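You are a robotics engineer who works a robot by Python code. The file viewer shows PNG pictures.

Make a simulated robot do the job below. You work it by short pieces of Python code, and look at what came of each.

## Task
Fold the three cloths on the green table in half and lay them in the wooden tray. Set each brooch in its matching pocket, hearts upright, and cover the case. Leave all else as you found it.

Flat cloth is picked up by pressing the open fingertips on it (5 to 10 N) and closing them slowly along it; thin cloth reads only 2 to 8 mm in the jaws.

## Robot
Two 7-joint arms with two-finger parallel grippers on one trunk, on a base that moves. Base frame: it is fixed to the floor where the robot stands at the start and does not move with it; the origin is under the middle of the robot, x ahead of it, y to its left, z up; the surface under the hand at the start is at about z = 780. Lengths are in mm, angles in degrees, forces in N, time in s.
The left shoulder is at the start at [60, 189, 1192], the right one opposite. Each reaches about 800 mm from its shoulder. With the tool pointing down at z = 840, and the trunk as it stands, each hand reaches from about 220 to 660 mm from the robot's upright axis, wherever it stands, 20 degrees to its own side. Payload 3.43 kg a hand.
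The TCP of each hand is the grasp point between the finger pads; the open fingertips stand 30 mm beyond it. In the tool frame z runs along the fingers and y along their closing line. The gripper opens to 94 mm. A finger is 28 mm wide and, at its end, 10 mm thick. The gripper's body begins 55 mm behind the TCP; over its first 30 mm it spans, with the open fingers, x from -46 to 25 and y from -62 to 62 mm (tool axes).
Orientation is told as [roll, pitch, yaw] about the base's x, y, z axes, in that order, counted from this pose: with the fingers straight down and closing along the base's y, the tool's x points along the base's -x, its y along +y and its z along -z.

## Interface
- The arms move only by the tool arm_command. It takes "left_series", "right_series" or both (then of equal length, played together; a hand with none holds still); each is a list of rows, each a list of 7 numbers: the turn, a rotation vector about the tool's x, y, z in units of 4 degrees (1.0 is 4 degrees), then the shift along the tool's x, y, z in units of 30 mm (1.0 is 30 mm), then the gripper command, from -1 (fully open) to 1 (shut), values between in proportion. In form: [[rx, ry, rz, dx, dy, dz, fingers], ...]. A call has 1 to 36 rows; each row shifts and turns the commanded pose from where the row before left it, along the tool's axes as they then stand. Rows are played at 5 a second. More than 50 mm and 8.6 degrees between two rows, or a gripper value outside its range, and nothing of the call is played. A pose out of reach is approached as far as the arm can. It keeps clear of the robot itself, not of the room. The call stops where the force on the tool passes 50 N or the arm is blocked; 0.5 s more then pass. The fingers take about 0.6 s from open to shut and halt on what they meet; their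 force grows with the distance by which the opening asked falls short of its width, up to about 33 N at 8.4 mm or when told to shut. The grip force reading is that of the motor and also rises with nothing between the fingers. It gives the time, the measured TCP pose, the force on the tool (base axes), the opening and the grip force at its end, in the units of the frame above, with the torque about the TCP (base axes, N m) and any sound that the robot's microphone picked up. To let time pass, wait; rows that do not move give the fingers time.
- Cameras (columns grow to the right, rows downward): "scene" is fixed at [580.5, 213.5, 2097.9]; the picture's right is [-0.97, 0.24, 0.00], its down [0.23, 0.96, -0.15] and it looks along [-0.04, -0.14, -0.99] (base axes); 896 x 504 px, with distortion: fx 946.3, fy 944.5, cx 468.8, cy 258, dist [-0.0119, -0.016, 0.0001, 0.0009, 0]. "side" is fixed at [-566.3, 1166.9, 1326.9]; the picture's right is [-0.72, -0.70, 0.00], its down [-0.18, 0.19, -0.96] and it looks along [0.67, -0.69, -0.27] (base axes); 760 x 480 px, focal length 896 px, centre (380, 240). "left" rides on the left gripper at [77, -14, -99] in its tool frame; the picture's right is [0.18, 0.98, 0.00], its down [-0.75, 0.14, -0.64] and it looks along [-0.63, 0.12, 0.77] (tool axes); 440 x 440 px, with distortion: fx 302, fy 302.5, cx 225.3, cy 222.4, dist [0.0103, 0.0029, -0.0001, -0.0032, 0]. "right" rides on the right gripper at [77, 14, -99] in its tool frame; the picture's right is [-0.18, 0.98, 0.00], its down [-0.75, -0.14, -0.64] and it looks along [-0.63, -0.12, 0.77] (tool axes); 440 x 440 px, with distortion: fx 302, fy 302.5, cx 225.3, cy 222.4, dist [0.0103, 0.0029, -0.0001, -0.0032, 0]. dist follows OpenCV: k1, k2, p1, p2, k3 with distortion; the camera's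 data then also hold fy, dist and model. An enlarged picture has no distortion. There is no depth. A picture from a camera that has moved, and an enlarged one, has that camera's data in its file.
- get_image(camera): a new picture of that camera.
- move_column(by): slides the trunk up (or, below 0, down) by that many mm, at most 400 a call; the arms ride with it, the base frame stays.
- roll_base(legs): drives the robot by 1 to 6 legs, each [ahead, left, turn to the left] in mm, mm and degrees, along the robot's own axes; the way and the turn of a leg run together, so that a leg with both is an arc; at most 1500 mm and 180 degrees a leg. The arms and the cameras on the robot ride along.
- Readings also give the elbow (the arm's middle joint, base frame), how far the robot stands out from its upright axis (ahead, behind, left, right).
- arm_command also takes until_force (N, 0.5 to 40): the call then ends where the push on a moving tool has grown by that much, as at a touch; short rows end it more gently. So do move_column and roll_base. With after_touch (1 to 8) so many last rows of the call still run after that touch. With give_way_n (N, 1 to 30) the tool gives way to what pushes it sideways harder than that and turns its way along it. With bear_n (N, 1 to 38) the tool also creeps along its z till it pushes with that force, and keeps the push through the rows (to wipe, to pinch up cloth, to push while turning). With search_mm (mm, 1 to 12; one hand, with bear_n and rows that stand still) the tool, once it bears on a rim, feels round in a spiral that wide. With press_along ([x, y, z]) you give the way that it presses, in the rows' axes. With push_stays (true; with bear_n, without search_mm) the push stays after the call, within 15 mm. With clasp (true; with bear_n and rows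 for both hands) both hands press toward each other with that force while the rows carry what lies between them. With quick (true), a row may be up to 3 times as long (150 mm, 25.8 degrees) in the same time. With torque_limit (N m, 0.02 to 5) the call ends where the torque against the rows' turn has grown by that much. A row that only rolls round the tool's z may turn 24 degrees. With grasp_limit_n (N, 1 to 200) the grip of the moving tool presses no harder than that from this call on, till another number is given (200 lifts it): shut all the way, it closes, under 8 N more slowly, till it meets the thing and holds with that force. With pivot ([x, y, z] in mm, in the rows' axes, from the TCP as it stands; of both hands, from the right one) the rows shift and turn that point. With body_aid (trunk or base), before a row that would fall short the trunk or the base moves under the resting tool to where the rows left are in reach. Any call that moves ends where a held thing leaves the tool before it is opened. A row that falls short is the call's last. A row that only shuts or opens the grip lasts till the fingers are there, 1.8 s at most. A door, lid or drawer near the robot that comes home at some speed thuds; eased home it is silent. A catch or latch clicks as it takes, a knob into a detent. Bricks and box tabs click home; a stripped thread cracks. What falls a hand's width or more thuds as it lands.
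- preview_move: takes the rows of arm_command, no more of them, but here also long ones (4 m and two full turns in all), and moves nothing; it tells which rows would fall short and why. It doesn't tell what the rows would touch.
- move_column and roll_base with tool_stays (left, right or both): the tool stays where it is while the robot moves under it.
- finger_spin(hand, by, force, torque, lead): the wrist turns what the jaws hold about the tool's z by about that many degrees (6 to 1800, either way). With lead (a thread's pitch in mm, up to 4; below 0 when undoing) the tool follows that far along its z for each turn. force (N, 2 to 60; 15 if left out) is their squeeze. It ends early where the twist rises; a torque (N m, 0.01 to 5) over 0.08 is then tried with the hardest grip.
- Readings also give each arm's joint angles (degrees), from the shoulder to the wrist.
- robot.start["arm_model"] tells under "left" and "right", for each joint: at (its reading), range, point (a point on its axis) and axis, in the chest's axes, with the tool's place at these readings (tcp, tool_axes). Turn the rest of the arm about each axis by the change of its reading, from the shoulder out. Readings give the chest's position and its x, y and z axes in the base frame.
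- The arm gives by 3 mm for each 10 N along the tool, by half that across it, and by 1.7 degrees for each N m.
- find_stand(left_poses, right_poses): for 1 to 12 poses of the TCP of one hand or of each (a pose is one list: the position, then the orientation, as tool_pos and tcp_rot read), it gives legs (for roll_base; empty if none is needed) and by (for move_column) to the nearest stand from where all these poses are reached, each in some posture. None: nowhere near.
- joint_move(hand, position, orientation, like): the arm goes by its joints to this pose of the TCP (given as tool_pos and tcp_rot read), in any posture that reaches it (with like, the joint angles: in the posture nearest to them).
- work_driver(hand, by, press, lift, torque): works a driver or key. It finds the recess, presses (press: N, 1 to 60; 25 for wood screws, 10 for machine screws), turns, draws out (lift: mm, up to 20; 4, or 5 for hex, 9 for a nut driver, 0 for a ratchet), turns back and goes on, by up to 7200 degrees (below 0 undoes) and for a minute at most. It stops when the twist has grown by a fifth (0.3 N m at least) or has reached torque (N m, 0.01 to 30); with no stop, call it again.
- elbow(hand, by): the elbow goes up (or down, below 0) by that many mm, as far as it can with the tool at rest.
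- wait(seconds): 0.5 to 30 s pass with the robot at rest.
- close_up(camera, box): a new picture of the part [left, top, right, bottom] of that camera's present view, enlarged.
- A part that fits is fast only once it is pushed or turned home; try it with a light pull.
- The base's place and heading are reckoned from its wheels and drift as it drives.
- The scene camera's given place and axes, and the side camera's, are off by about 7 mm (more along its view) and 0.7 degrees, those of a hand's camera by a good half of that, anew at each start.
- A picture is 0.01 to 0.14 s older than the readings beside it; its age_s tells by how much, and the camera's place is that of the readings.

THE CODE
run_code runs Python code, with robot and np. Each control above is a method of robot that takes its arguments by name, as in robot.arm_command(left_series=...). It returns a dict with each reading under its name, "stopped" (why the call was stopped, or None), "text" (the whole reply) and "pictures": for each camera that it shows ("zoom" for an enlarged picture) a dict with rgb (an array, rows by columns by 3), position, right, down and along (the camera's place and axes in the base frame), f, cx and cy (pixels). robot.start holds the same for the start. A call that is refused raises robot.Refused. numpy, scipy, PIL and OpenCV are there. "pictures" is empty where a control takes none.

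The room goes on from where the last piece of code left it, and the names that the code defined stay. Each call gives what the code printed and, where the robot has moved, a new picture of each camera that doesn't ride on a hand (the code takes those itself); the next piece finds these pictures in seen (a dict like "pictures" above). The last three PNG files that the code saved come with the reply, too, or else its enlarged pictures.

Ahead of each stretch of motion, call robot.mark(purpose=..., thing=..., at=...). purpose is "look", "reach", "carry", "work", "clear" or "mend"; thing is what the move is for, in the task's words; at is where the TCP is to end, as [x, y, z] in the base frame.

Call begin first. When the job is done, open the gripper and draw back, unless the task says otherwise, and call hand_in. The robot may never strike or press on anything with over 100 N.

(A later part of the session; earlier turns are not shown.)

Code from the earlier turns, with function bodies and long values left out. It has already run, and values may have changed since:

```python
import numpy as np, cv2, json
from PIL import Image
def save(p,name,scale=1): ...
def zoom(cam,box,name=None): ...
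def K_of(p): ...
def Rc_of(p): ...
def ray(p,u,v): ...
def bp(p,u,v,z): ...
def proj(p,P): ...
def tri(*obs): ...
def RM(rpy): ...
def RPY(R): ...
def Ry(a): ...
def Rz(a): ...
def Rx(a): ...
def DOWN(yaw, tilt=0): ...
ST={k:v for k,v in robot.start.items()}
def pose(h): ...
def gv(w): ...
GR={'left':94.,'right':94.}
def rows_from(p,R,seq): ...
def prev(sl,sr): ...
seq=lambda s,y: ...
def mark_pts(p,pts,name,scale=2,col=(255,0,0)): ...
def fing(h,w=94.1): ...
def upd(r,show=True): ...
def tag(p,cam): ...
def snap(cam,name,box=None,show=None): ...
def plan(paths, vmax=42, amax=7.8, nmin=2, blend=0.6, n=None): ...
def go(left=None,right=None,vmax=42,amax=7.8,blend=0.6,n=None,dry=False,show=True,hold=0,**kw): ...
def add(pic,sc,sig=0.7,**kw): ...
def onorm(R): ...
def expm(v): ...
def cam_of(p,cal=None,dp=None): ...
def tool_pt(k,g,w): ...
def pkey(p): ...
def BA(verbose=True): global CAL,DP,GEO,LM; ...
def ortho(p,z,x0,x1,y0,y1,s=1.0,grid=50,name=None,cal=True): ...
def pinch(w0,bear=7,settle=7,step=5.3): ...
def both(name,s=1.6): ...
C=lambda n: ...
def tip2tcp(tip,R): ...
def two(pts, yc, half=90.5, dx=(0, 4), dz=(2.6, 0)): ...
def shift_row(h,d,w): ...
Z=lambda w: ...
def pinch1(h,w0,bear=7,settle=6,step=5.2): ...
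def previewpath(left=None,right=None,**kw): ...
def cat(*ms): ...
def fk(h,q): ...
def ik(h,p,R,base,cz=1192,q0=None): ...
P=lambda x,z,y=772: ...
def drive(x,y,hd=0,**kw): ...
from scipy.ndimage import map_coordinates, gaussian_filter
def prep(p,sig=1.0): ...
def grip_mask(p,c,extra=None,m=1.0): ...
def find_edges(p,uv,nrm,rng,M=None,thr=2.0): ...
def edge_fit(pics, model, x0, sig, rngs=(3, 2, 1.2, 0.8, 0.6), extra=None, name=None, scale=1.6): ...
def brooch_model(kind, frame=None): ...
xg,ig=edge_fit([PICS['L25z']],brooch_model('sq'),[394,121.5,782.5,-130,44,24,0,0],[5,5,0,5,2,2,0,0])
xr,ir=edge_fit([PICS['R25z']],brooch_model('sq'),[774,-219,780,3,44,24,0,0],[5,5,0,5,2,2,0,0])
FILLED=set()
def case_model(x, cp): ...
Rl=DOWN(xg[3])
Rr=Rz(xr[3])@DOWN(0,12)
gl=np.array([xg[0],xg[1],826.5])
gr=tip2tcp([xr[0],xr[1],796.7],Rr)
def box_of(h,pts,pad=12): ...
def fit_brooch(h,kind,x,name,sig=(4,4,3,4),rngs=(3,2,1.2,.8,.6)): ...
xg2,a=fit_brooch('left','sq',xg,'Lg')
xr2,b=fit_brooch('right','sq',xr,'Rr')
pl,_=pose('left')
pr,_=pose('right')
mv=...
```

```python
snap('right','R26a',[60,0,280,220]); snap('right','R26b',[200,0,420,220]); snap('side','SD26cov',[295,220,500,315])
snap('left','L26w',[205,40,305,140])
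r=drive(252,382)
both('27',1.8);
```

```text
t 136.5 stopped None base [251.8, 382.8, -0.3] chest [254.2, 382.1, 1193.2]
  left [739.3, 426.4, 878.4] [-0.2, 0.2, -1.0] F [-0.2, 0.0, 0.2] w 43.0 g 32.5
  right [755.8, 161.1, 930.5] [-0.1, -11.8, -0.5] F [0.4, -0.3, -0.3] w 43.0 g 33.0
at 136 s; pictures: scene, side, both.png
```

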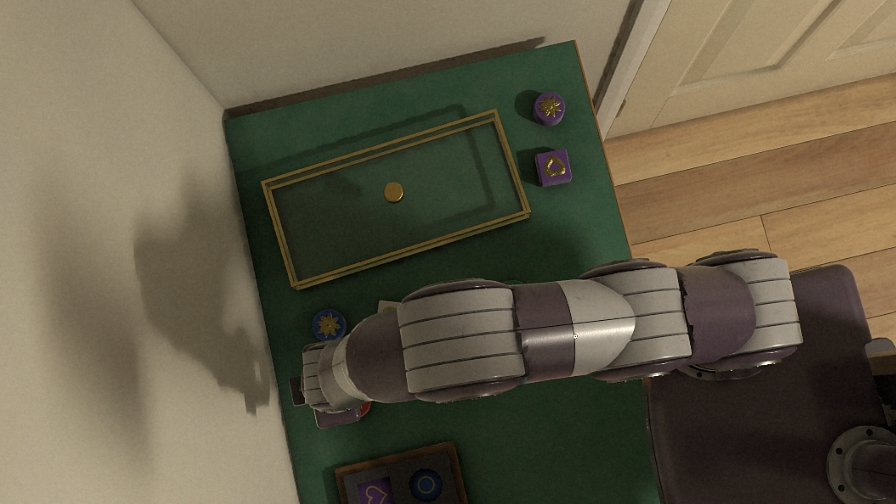

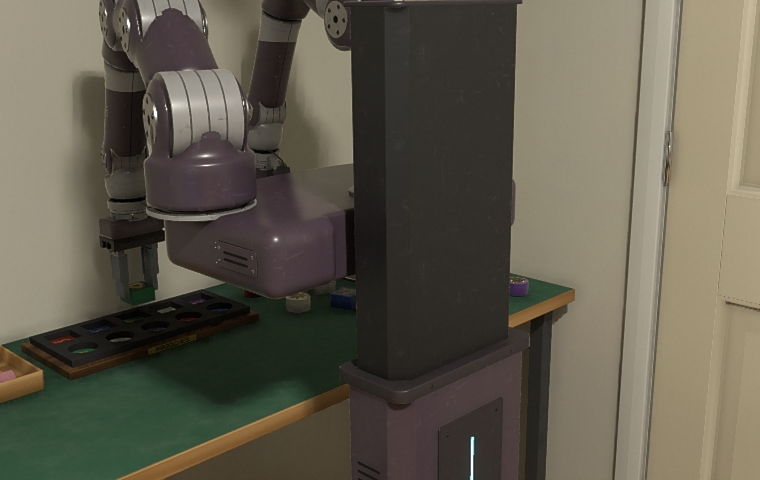

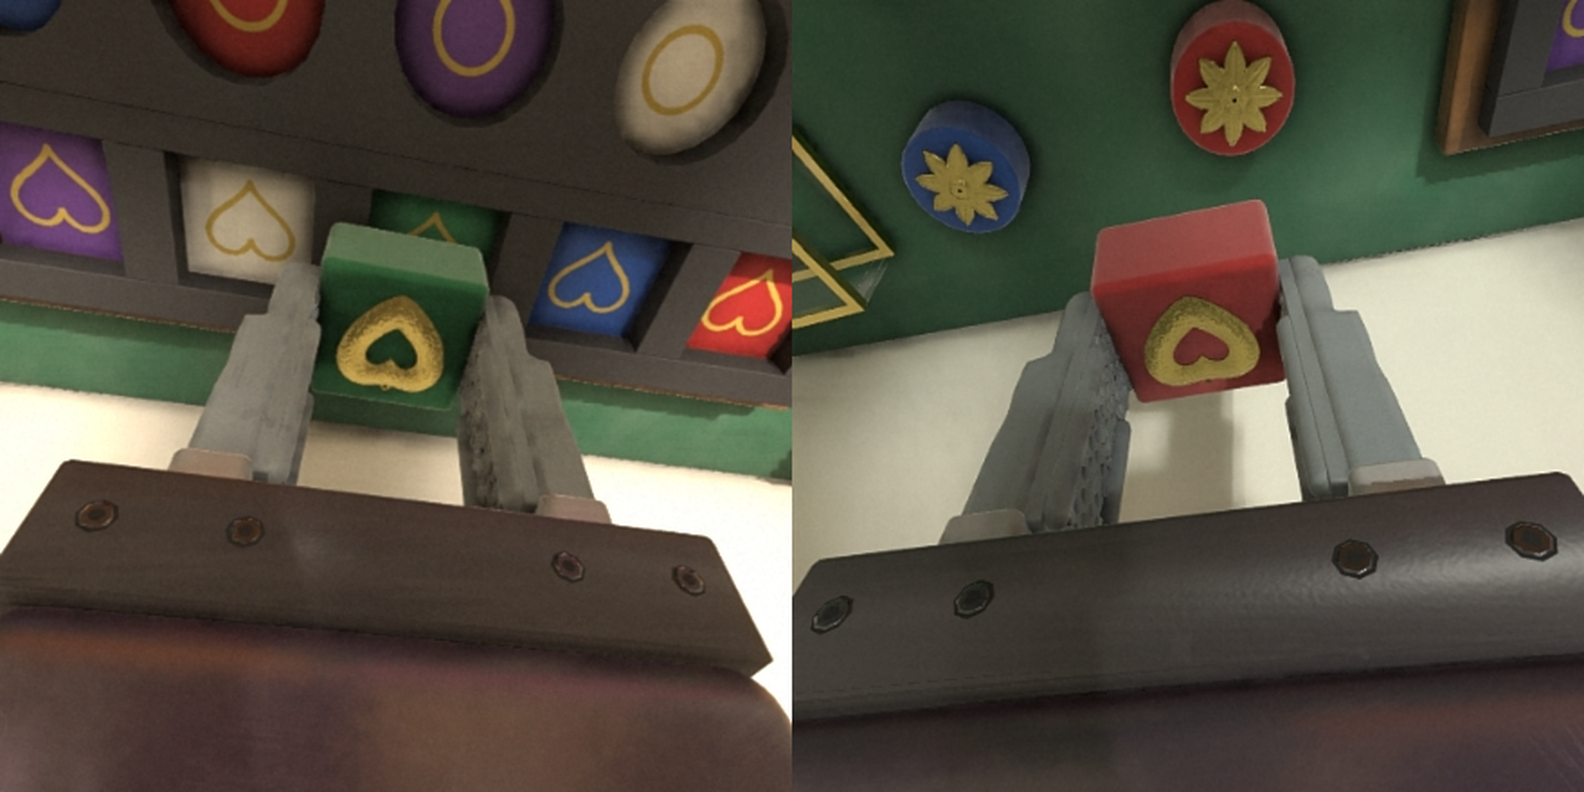

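```python
def held_hull(h,xb,m=1.5):
    return [[np.array(xb[:3])+Rz(xb[3])@[a,b,z] for a in(-22-m,22+m) for b in(-22-m,22+m) for z in(-m,27+m)]]
def case_tiles(h,name): return [snap(h,name+'a',[0,0,240,240]),snap(h,name+'b',[200,0,440,240])]
p,R=pose('left')
xb,im=fit_brooch('left','sq',[p[0]-1,p[1]-1,p[2]-46.8,-1],'Lb27')
T27=case_tiles('left','Lc27')
x0=[706,429,806,-.4,64.3,46.5,46.5,34,11.5,150,333.5,0,0]
xl,il=edge_fit(T27,case_model,x0,[8,8,0,2,0,0,0,0,0,0,0,0,0],rngs=(7,5,3,2),extra=held_hull('left',xb))
print(xl,{k:v for k,v in il.items() if k!='im'})
xl,il=edge_fit(T27,case_model,xl,[8,8,0,2,2,2,2,2,3,6,0,1,1],rngs=(2,1.5,1,.8,.6),extra=held_hull('left',xb),name='o2.png',scale=1.8)
print(xl,{k:v for k,v in il.items() if k!='im'})
Image.fromarray(im).save('o1.png')
```

```text
Lb27 [740.87 426.35 831.63  -0.97] {'n': 43, 'inl': 43, 'med': 0.03}
[705.9  433.79 806.     0.27  64.3   46.5   46.5   34.    11.5  150.   333.5    0.     0.  ] {'n': 192, 'inl': 132, 'med': 0.15}
[706.18 433.82 806.     0.32  64.72  46.85  47.74  34.    10.9  150.67 333.5    0.07   0.92] {'n': 182, 'inl': 162, 'med': 0.05}
at 136 s; pictures: o2.png, o1.png
```

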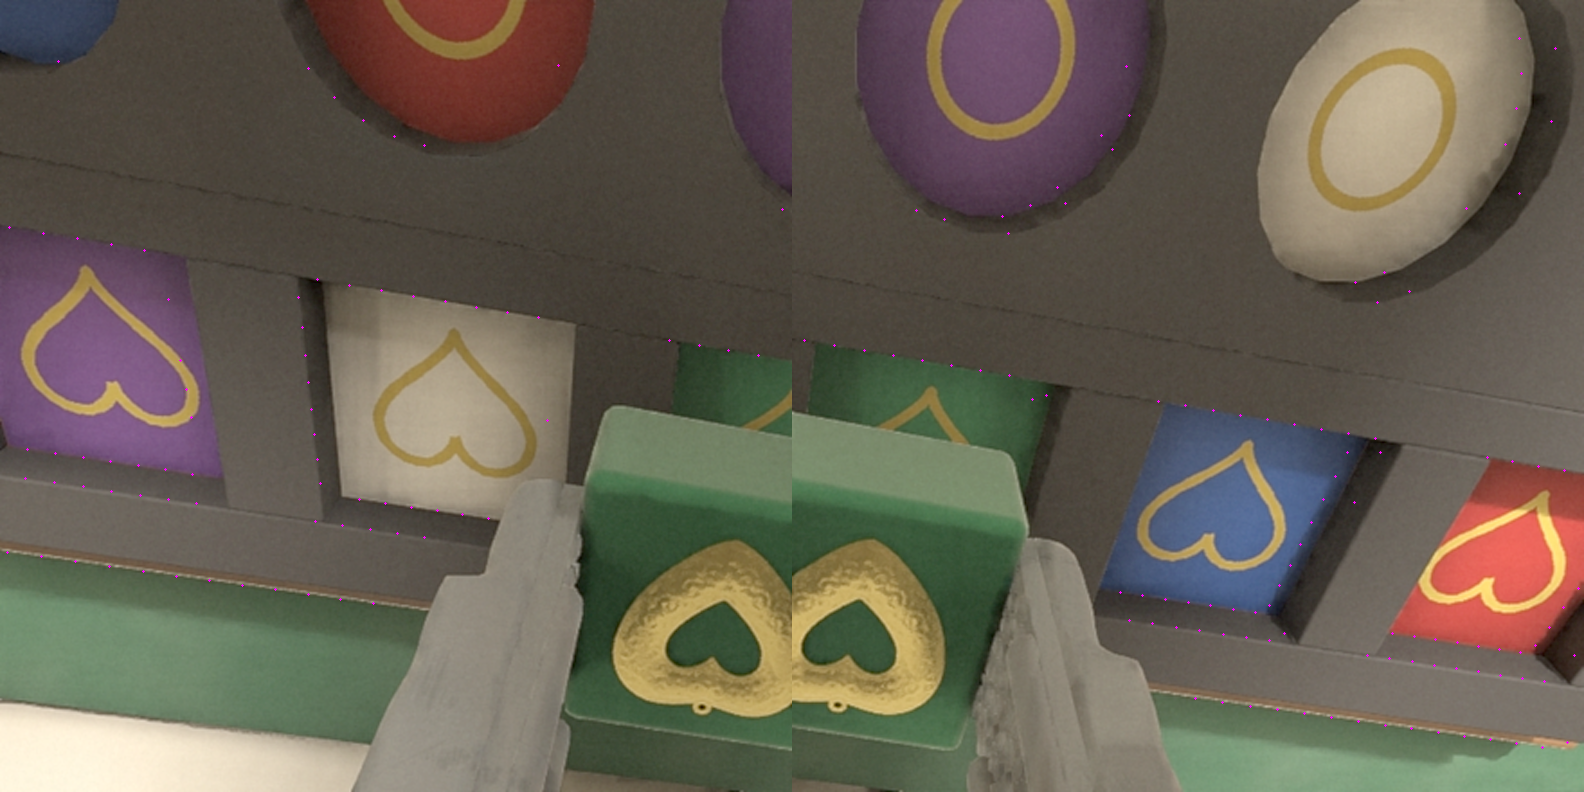

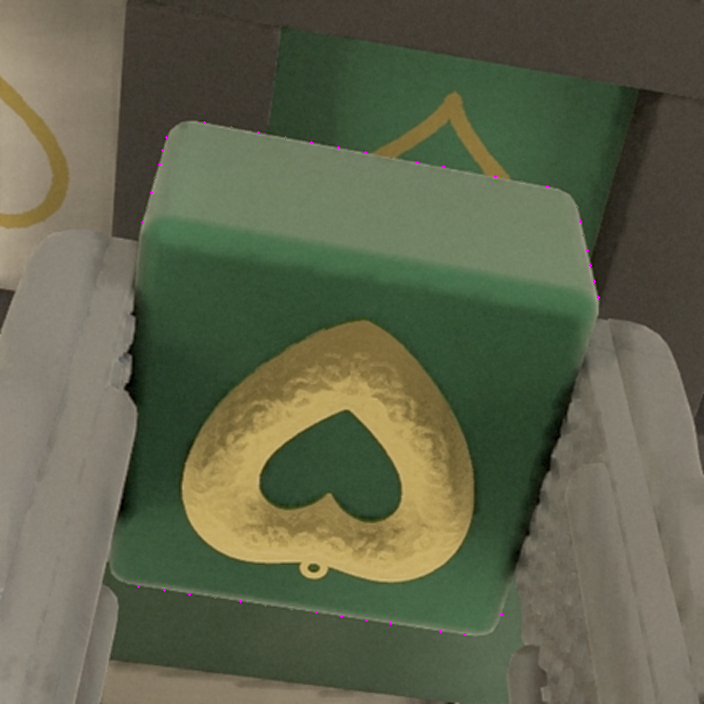

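```python
def coarse(pics,model,x0,rng=14,step=1.0,extra=None,zs=(0,),yaws=(0,)):
    best=(-1,None); D=np.arange(-rng,rng+.01,step)
    G=[]
    for p in pics:
        c=cam_of(p); M=grip_mask(p,c,extra); g=gaussian_filter(prep(p),(1.5,1.5,0))
        gy,gx=np.gradient(g,axis=(0,1)); gx[M>0]=0; gy[M>0]=0; G.append((c,gx,gy))
    for dz in zs:
      for dyaw in yaws:
        x=np.array(x0,float); x[2]+=dz; x[3]+=dyaw; S=np.zeros((len(D),len(D)))
        for c,gx,gy in G:
            P,T,V=model(x,c['position']); P=P[V];T=T[V]; Hh,Ww=gx.shape[:2]
            uv=proj(c,P); t=proj(c,P+.1*T)-uv; t/=np.linalg.norm(t,axis=1)[:,None]+1e-12
            for i,dx in enumerate(D):
                Q=(P[None]+np.stack([np.full(len(D),dx),D,0*D],1)[:,None]).reshape(-1,3)
                q=np.floor(proj(c,Q)).astype(int); ok=(q[:,0]>=0)&(q[:,0]<Ww)&(q[:,1]>=0)&(q[:,1]<Hh); q=np.clip(q,0,[Ww-1,Hh-1]); tt=np.tile(t,(len(D),1))
                v=np.linalg.norm(-gx[q[:,1],q[:,0]]*tt[:,1:2]+gy[q[:,1],q[:,0]]*tt[:,0:1],axis=1)
                S[i]+=(np.minimum(v,5)*ok).reshape(len(D),-1).sum(1)
        i,j=np.unravel_index(S.argmax(),S.shape)
        if S[i,j]>best[0]: x[0]+=D[i]; x[1]+=D[j]; best=(S[i,j],x)
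    return best[1]
ex=held_hull('left',xb)
x1=coarse(T27,case_model,x0,rng=18,extra=ex,yaws=(0,.7)); print(x1)
xl,il=edge_fit(T27,case_model,x1,[8,8,0,2,2,2,2,2,3,6,0,1,1],rngs=(2,1.5,1,.8,.6),extra=ex,name='o2.png',scale=1.8)
print(xl,{k:v for k,v in il.items() if k!='im'})
```

```text
[706.  438.  806.    0.3  64.3  46.5  46.5  34.   11.5 150.  333.5   0.    0. ]
[705.73 437.78 806.     0.23  64.45  46.52  46.06  34.2   11.54 149.94 333.5   -0.09   0.08] {'n': 268, 'inl': 263, 'med': 0.07}
at 136 s; pictures: o2.png
```

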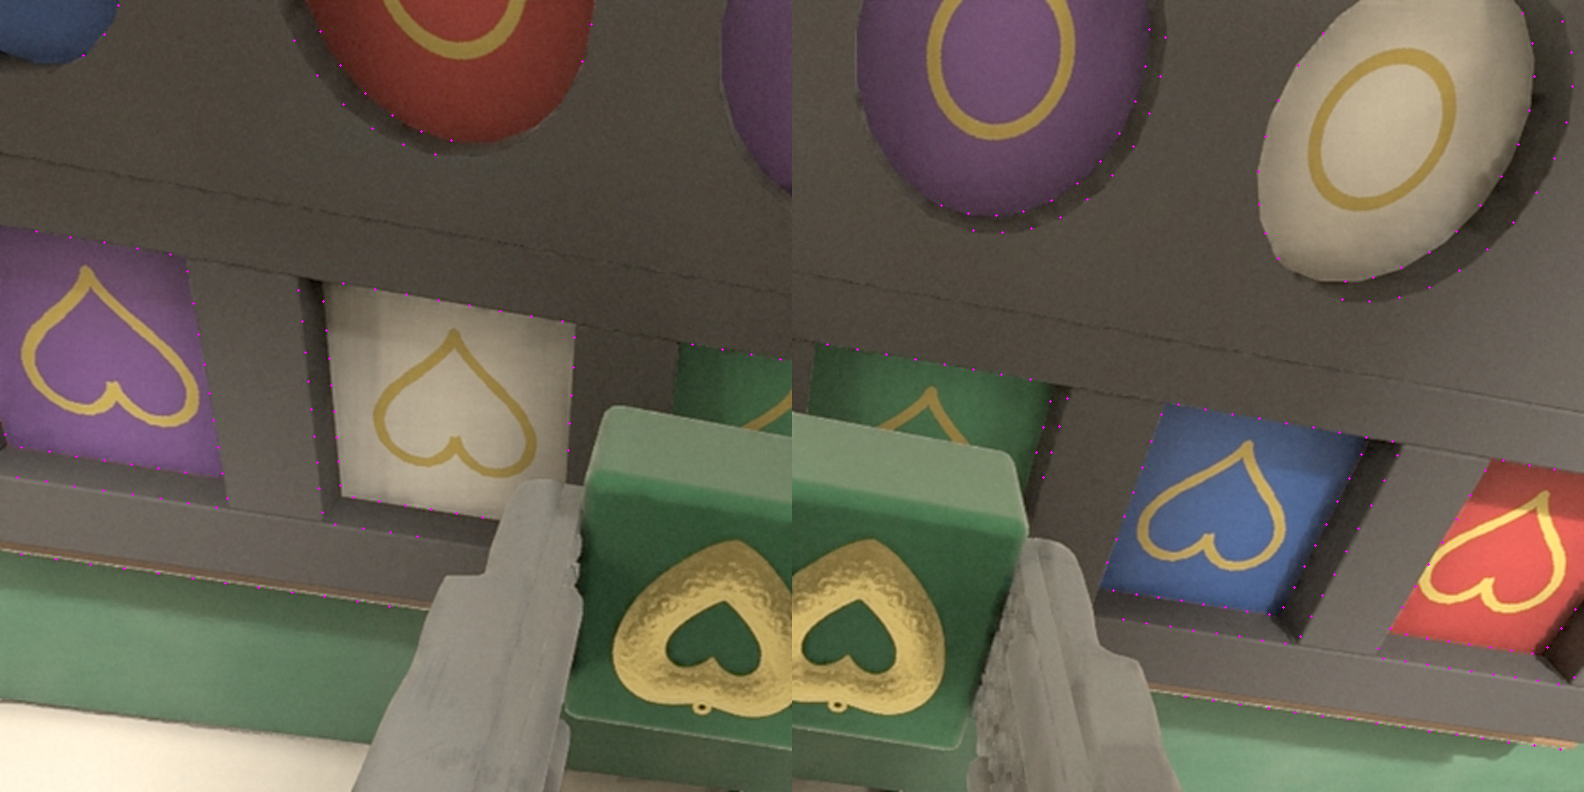

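```python
DIM=np.array([64.7,46.7,46.3,34.35,11.6,150.6,335.5])
CASE={'left':np.array([706,437.8,805,.25]),'right':np.array([710,437.8,803,.25])}
def pocket(xc,kind,i): return np.array(xc[:3])+Rz(xc[3])@[DIM[3]*(1 if kind=='sq' else -1),(i-2)*DIM[0],0]
def placed_hulls(xc):
    return [held_hull(None,[*(pocket(xc,k,i)-[0,0,DIM[4]]),xc[3]],m=2.5)[0] for k,i in FILLED]
HELD={}
def fit_held(h,kind,name):
    p,R=pose(h); c=p+R@HELD[h][0]; yaw=RPY(R)[2]+HELD[h][1]
    y,im=fit_brooch(h,kind,[*c,yaw],name,sig=(3,3,.8,1.5 if kind=='sq' else 0),rngs=(2,1.5,1,.8,.6))
    return y,im
def measure(h,kind,i,name,search=5,zsig=1.0):
    xb,im=fit_held(h,kind,name+'h')
    T=case_tiles(h,name); x0=np.r_[CASE[h],DIM,0,0]; ex=held_hull(h,xb)+placed_hulls(x0)
    x1=coarse(T,case_model,x0,rng=search,extra=ex); ex=held_hull(h,xb)+placed_hulls(x1)
    xc,info=edge_fit(T,case_model,x1,[4,4,zsig,1,0,0,0,0,0,0,0,0,0],rngs=(1.5,1,.8,.6),extra=ex,scale=1.2)
    CASE[h]=xc[:4].copy(); t=pocket(xc,kind,i)
    d=t-xb[:3]; dyaw=(xc[3]-xb[3]) if kind=='sq' else 0
    print('case',xc[:4].round(2),{k:v for k,v in info.items() if k!='im'},'-> d',d.round(2),'dyaw',round(dyaw,2))
    Image.fromarray(np.hstack([info['im'],cv2.resize(im,(528,528))])).save('m.png')
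    return xb,d,dyaw
def moved(h,xb,d,dyaw):
    p,R=pose(h); return np.array(xb[:3])+d+Rz(dyaw)@(p-xb[:3]), Rz(dyaw)@R
p,R=pose('left'); HELD['left']=(R.T@(xb[:3]-p),0.0); print(HELD)
xb,d,dyaw=measure('left','sq',2,'m1')
q,Q=moved('left',xb,d+[0,0,5],dyaw)
go(left=[(q+[0,0,8],Q),(q,Q)],vmax=[12,8])
xb,d,dyaw=measure('left','sq',2,'m2')
```

```text
{'left': (array([-1.74,  0.14, 46.77]), 0.0)}
m1h [740.89 426.35 831.61  -0.98] {'n': 43, 'inl': 43, 'med': 0.03}
case [705.91 437.81 805.24   0.27] {'n': 268, 'inl': 262, 'med': 0.08} -> d [ -0.63  11.62 -26.37] dyaw 1.25
4 rows
t 137.5 stopped None base [251.8, 382.7, -0.3] chest [253.6, 381.7, 1193.3]
  left [738.8, 437.2, 857.8] [-0.2, 0.0, 0.3] F [0.0, -0.1, 0.3] w 43.0 g 33.0
  right [755.2, 160.3, 930.6] [0.0, -11.9, -0.5] F [0.4, -0.1, -0.1] w 43.0 g 32.4
m2h [740.52 437.19 811.04   0.24] {'n': 43, 'inl': 43, 'med': 0.03}
case [706.81 437.95 805.24   0.24] {'n': 218, 'inl': 213, 'med': 0.08} -> d [ 0.64  0.9  -5.81] dyaw 0.0
at 138 s; pictures: scene, side, m.png
```

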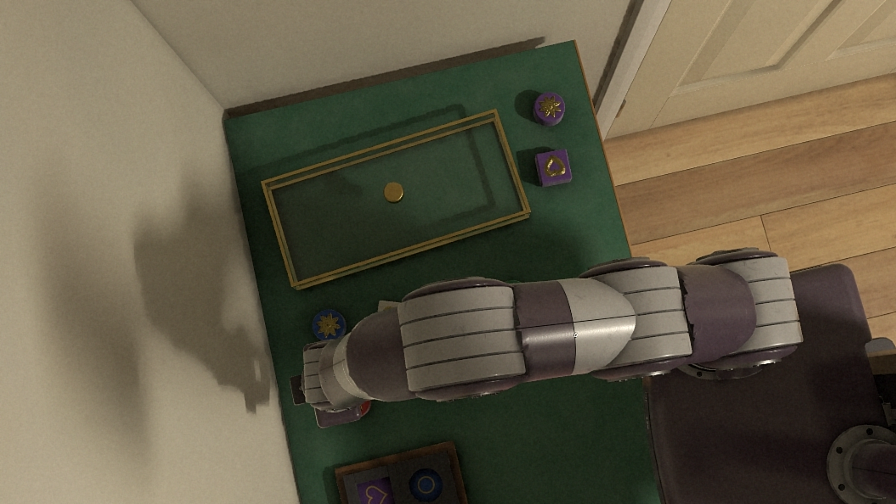

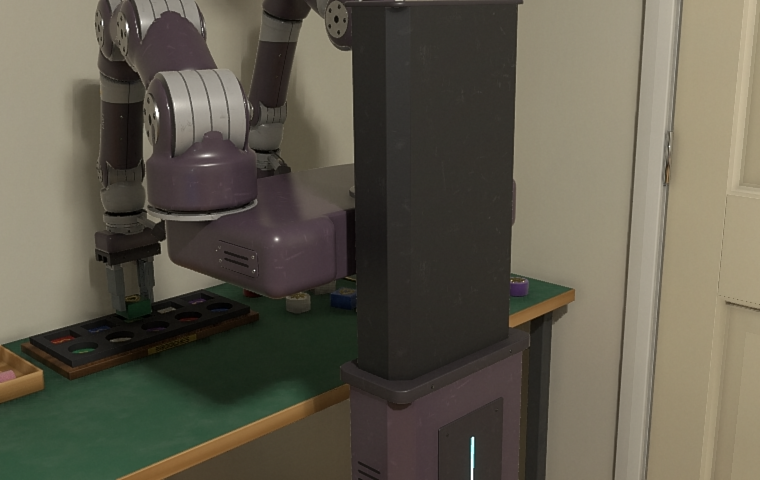

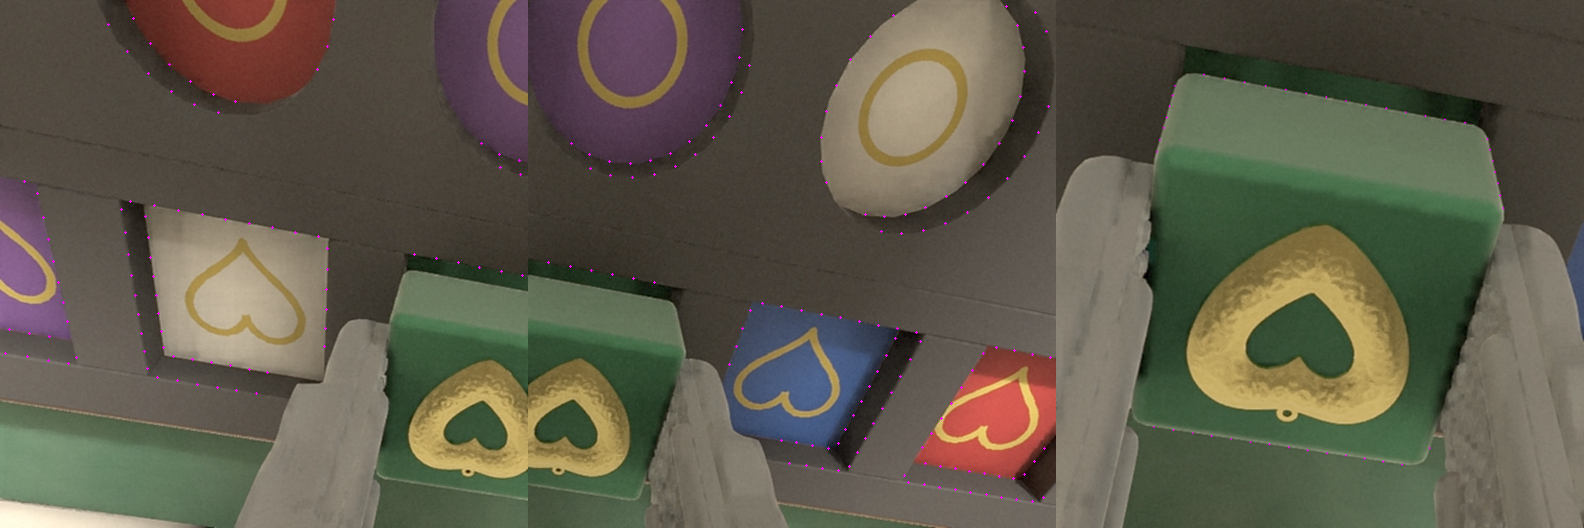

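```python
def insert(h,xb,d,dyaw,force=6,extra=2.0):
    p,R=pose(h); gap=-d[2]; tot=gap+DIM[4]+extra
    q,Q=moved(h,xb,[d[0],d[1],0],dyaw)
    seq=[(q-[0,0,min(1.5,gap*.3)],Q,0)]
    n=int(np.ceil(tot/4.)); 
    for z in np.linspace(min(1.5,gap*.3),tot,n+1)[1:]: seq.append((q-[0,0,z],Q,0))
    r=upd(robot.arm_command(**{h+'_series':rows_from(p,R,seq)},until_force=force))
    depth=p[2]-pose(h)[0][2]-gap
    print('depth in pocket',round(depth,1)); return depth
dep=insert('left',xb,d,dyaw)
snap('left','Lin',[130,60,310,240],show=1.6);
```

```text
t 139.4 stopped stopped in row 6 (left hand): the force on the tool changed by as much as was asked; the commanded pose now lies on the row's line, as far along as the tool got base [251.8, 382.7, -0.3] chest [253.7, 381.7, 1193.3]
  left [739.1, 437.9, 842.2] [-0.2, -0.1, 0.3] F [0.0, 0.1, 0.4] w 43.0 g 33.0
  right [755.3, 160.3, 930.6] [0.0, -11.9, -0.5] F [0.2, -0.3, 0.4] w 43.0 g 32.6
depth in pocket 9.8
at 139 s; pictures: scene, side, Lin.png
```

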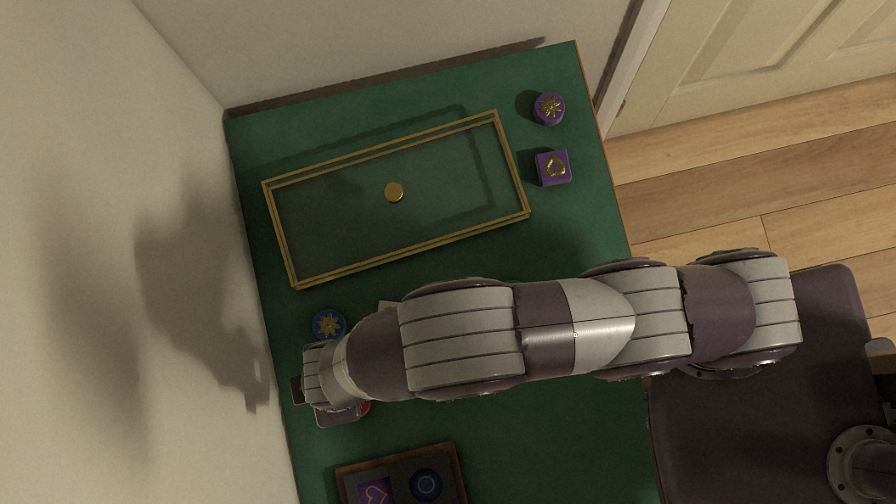

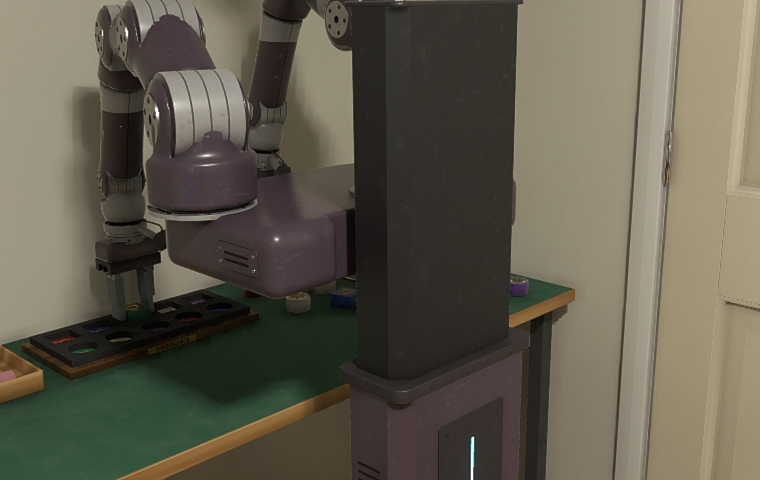

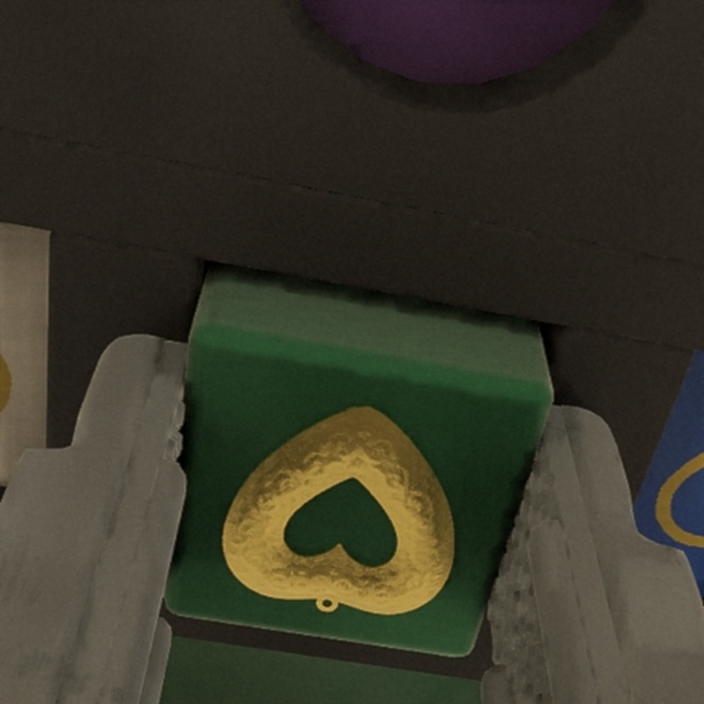

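```python
DIM=np.array([64.45,46.5,46.1,34.2,11.5,150.0,334.0]); CASE['left'][2]=806; CASE['right']=np.array([710,437.8,804.3,.25])
FILLED.add(('sq',2))
p,R=pose('right'); c0=np.array([767.3,-218.7,826.6]); R0_=RM([0.1,-12.3,2.5]); HELD['right']=(R0_.T@(np.array([773.0,-219.0,779.7])-c0),0.0)
xb,im=fit_held('right','sq','Rb27'); HELD['right']=(R.T@(xb[:3]-p),xb[3]-RPY(R)[2]); print(HELD)
def open_lift(h,w=51,up=32):
    p,R=pose(h); return [(p,R,w),(p+[0,0,up],R,w)]
def above(h,kind,i,R,gap):
    return pocket(CASE[h],kind,i)+[0,0,gap]-R@HELD[h][0]
robot.mark(purpose='clear',thing='green heart brooch',at=[540,740,900])
upd(robot.arm_command(left_series=[Z(52)]),False); GR['left']=52
pl,Rl=pose('left'); pr,_=pose('right'); Rr=Rz(CASE['right'][3])@DOWN(0,12.2)
t=above('right','sq',4,Rr,6)
robot.mark(purpose='carry',thing='red heart brooch',at=[float(v) for v in t.round()])
mv=dict(left=[(pl+[0,0,40],Rl),([680,560,900],Rl),([545,735,900],Rl),([540,740,900],Rl)],right=[(pr+[0,5,0],Rr),([735,290,915],Rr),(t+[0,-3,24],Rr),(t,Rr)])
go(**mv,vmax=[18,40,40,10],dry=True); go(**mv,vmax=[18,40,40,10])
xb,d,dyaw=measure('right','sq',4,'m3',search=9,zsig=2)
```

```text
Rb27 [760.26 159.96 884.5   -0.36] {'n': 41, 'inl': 41, 'med': 0.05}
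{'left': (array([-1.74,  0.14, 46.77]), 0.0), 'right': (array([ 4.65, -0.3 , 46.14]), np.float64(0.13812453871147667))}
17 rows; every row is in reach
17 rows
t 144.3 stopped None base [251.8, 382.7, -0.3] chest [252.7, 384.1, 1193.2]
  left [539.6, 740.7, 899.6] [0.0, 0.0, 0.3] F [0.0, 0.0, 0.2] w 52.0 g 0.0
  right [738.2, 566.6, 855.8] [0.0, -12.1, 0.2] F [0.6, 0.0, 0.0] w 43.0 g 32.9
m3h [743.24 566.46 809.94   0.41] {'n': 41, 'inl': 40, 'med': 0.03}
case [708.04 440.95 804.35  -0.15] {'n': 112, 'inl': 104, 'med': 0.11} -> d [-0.65  3.29 -5.59] dyaw -0.56
at 144 s; pictures: scene, side, m.png
```

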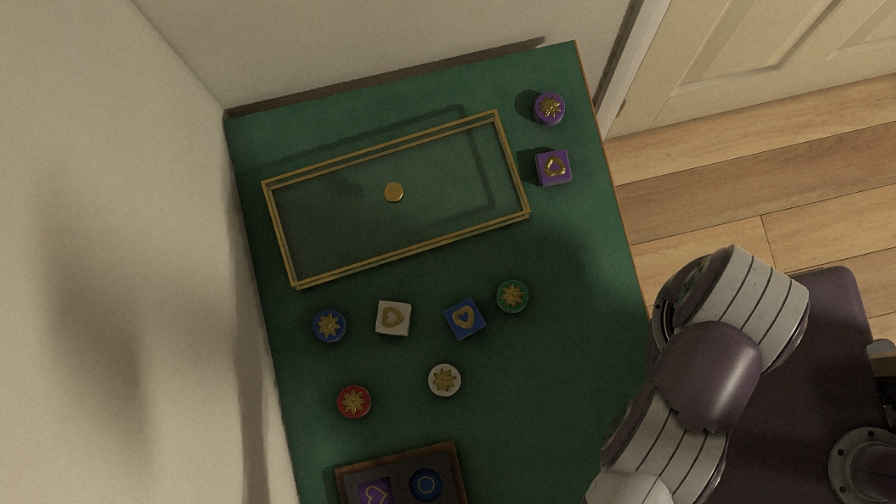

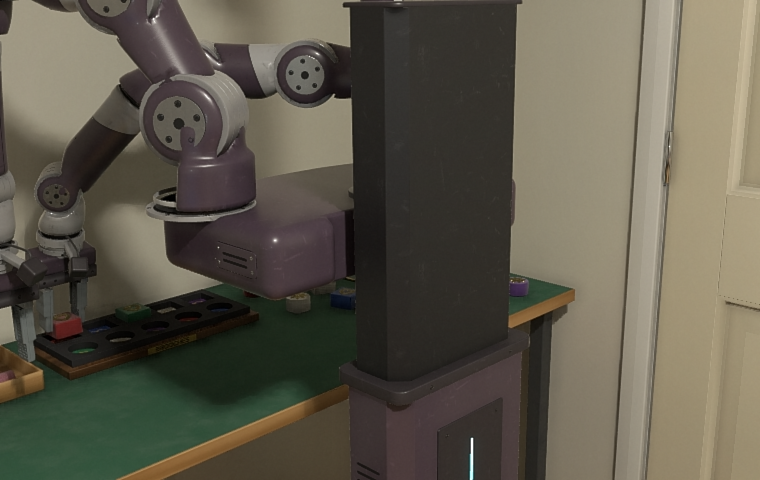

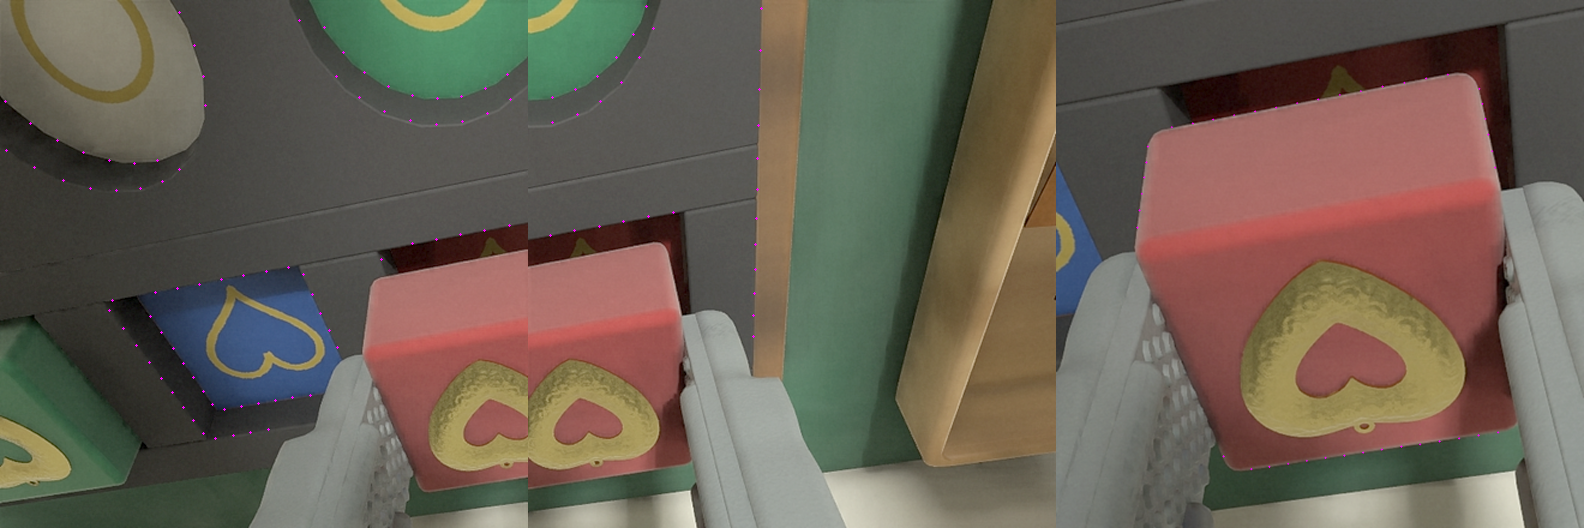

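```python
dep=insert('right',xb,d,dyaw,force=5)
snap('right','Rin',[130,60,310,240],show=1.6);
```

```text
t 146.3 stopped stopped in row 6 (right hand): the force on the tool changed by as much as was asked; the commanded pose now lies on the row's line, as far along as the tool got base [251.8, 382.7, -0.3] chest [252.6, 384.1, 1193.2]
  left [539.6, 740.6, 899.6] [-0.1, 0.0, 0.3] F [-0.1, 0.0, 0.3] w 52.0 g 0.1
  right [737.6, 570.9, 839.8] [-0.1, -12.0, -0.3] F [0.4, -0.3, 1.2] w 43.0 g 33.0
depth in pocket 10.4
at 146 s; pictures: scene, side, Rin.png
```

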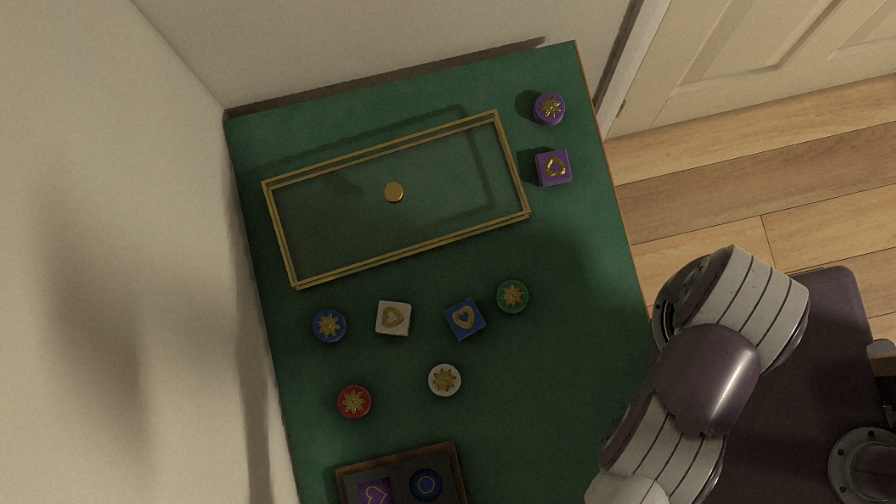

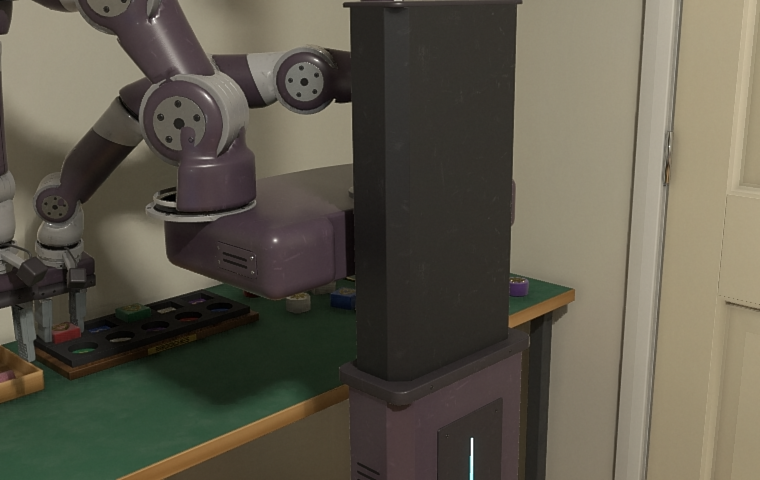

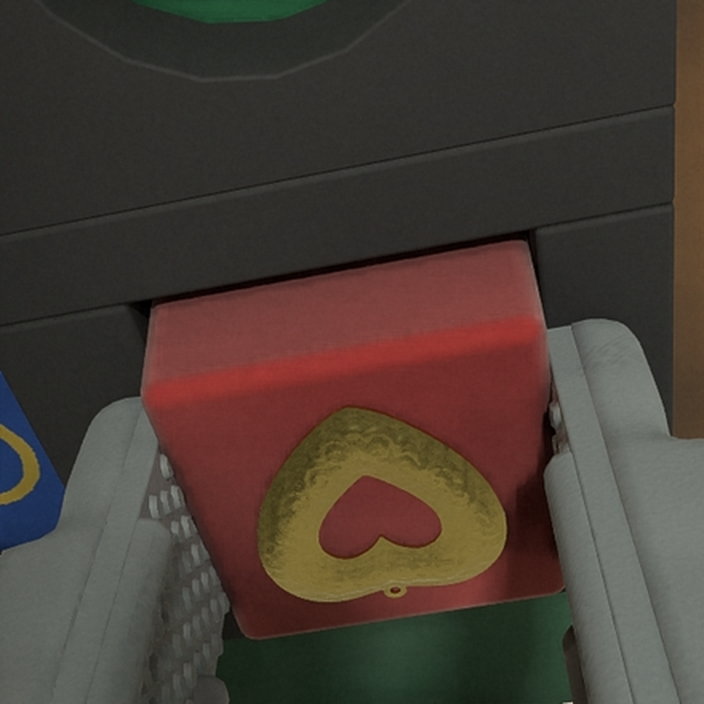

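```python
BR={'blue heart':('sq',3,[573,96],-73),'white heart':('sq',1,[669,72],-20),'purple heart':('sq',0,[399.5,-85],87.4),
    'purple round':('rd',2,[384,-171],0),'green round':('rd',4,[500,80.5],0),'white round':('rd',3,[619,171.5],0),'red round':('rd',1,[747,171],0),'blue round':('rd',0,[758.5,61],0)}
OFF=np.array([0.,8.]); ZT=779.8; h='right'
def checked_go(W,vmax,**kw):
    paths={h:[(*pose(h),GR[h])]+[(np.array(w[0],float),w[1],w[2]) for w in W]}
    S=plan(paths,vmax); rows=rows_from(*pose(h),S[h]); assert len(rows)<=36,len(rows)
    t=robot.preview_move(right_series=rows)['text']; assert t.startswith('every row is in reach'),t
    r=go(right=W,vmax=vmax,show=False,**kw); assert not r['stopped'],r['stopped']
    print(len(rows),'rows ->',ST[h+'_tool_pos'],ST[h+'_tcp_rot'],ST[h+'_joint angles'],'w',ST[h+'_width'])
def release_to(name,last,gyaw,via=(),w=60):
    kind,i,xy,th=BR[name]; xy=np.array(xy)+OFF; R=DOWN(gyaw)
    p,R0=pose(h)
    robot.mark(purpose='clear',thing=last+' brooch',at=[float(v) for v in (p+[0,0,40]).round()])
    upd(robot.arm_command(right_series=[Z(52)]),False); GR[h]=52
    robot.mark(purpose='reach',thing=name+' brooch',at=[float(xy[0]),float(xy[1]),824.])
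    W=[(p+[0,0,36],R0,52)]+[(np.array(v[:3],float),DOWN(v[3]),w) for v in via]+[([*xy,868],R,w)]
    checked_go(W,[16]+[42]*(len(W)-1))
    x0=[*xy,ZT,th,44,26,0,0]
    pts=[np.array(x0[:3])+[a,b,z] for a in(-36,36) for b in(-36,36) for z in(0,26)]
    pz=snap(h,'pk',box_of(h,pts,0)); m=brooch_model(kind)
    x1=coarse([pz],m,x0,rng=12,step=.75,yaws=(-2,0,2) if kind=='sq' else (0,))
    x,info=edge_fit([pz],m,x1,[4,4,1.5,4 if kind=='sq' else 0,0,0,0,0],rngs=(1.5,1,.8,.6),name='pk.png',scale=1.2)
    print(name,x[:4].round(2),'offset',(x[:2]-BR[name][2]).round(1),{k:v for k,v in info.items() if k!='im'})
    return x,info
FILLED.add(('sq',4))
x,info=release_to('blue heart','red heart',-73,via=[(700,480,890,-10)])
```

```text
16 rows -> [572.4, 103.3, 866.1] [0.2, -0.1, -72.9] [18.8, 42.4, 24.8, 118.5, -0.4, -5.9, 54.3] w 61.0
blue heart [572.37 102.5  777.37 -74.02] offset [-0.6  6.5] {'n': 70, 'inl': 70, 'med': 0.04}
at 151 s; pictures: scene, side, pk.png
```

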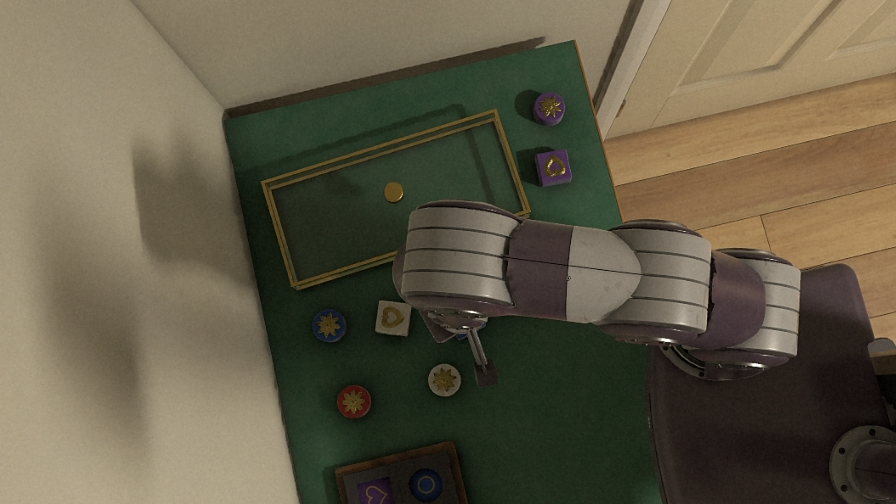

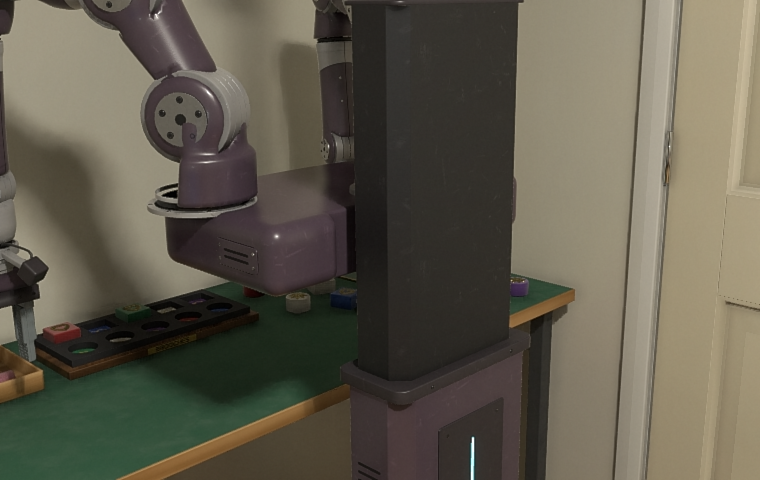

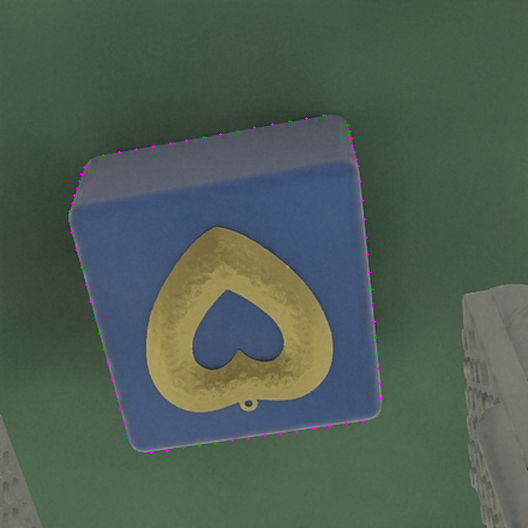

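```python
def grasp_carry(name,x,gyaw,fyaw=0,via=(),zc=886):
    kind,i,xy,th=BR[name]; R=DOWN(gyaw); w=GR[h]
    g=np.array([x[0],x[1],x[2]+46.3]); p,R0=pose(h)
    S=plan({h:[(p,R0,w),(g+[0,0,20],R,w),(g,R,w)]},[18,12])[h]
    r=upd(robot.arm_command(right_series=rows_from(p,R0,S)+[Z(0)]*2),False); GR[h]=0
    print('grip',ST[h+'_tool_pos'],ST[h+'_width'],ST[h+'_grasp_force'],ST[h+'_contact_force'],r['stopped'])
    assert 40<ST[h+'_width']<45 and ST[h+'_grasp_force']>20
    p,R=pose(h); v=R.T@(np.array(x[:3])-p); v[1]=0; HELD[h]=(v,0.0)
    xb,im=fit_held(h,kind,'held'); HELD[h]=(R.T@(xb[:3]-p),0.0); print('held at',HELD[h][0].round(2))
    Rf=DOWN(fyaw+(CASE[h][3] if kind=='sq' else 0)); t=above(h,kind,i,Rf,6)
    robot.mark(purpose='carry',thing=name+' brooch',at=[float(v) for v in (t-[0,0,17]).round()])
    back=p-t; back[2]=0; back/=np.linalg.norm(back)
    W=[(p+[0,0,42],R,0)]+[(np.array(v[:3],float),DOWN(v[3]),0) for v in via]+[(np.r_[(t+back*45)[:2],zc+2],Rf,0),(t+[0,0,22],Rf,0),(t,Rf,0)]
    checked_go(W,[20]+[42]*(len(W)-3)+[26,11])
    return measure(h,kind,i,'m',search=6,zsig=1.5)
CASE[h][1]=440
xb,d,dyaw=grasp_carry('blue heart',x,x[3])
```

```text
grip [572.5, 103.5, 823.8] 43.0 33.9 [0.5, 0.6, 2.0] None
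held [572.64 102.89 777.38 -74.67] {'n': 43, 'inl': 43, 'med': 0.04}
held at [-0.54 -0.11 46.42]
17 rows -> [740.8, 505.4, 857.4] [0.1, 0.1, 0.1] [-36.0, 76.2, 1.8, 58.0, 0.2, 43.9, 35.6] w 43.0
mh [741.29 505.31 810.93  -0.29] {'n': 43, 'inl': 43, 'med': 0.04}
case [708.41 441.2  803.3   -0.16] {'n': 97, 'inl': 88, 'med': 0.1} -> d [ 1.49  0.25 -7.63] dyaw 0.13
at 157 s; pictures: scene, side, m.png
```

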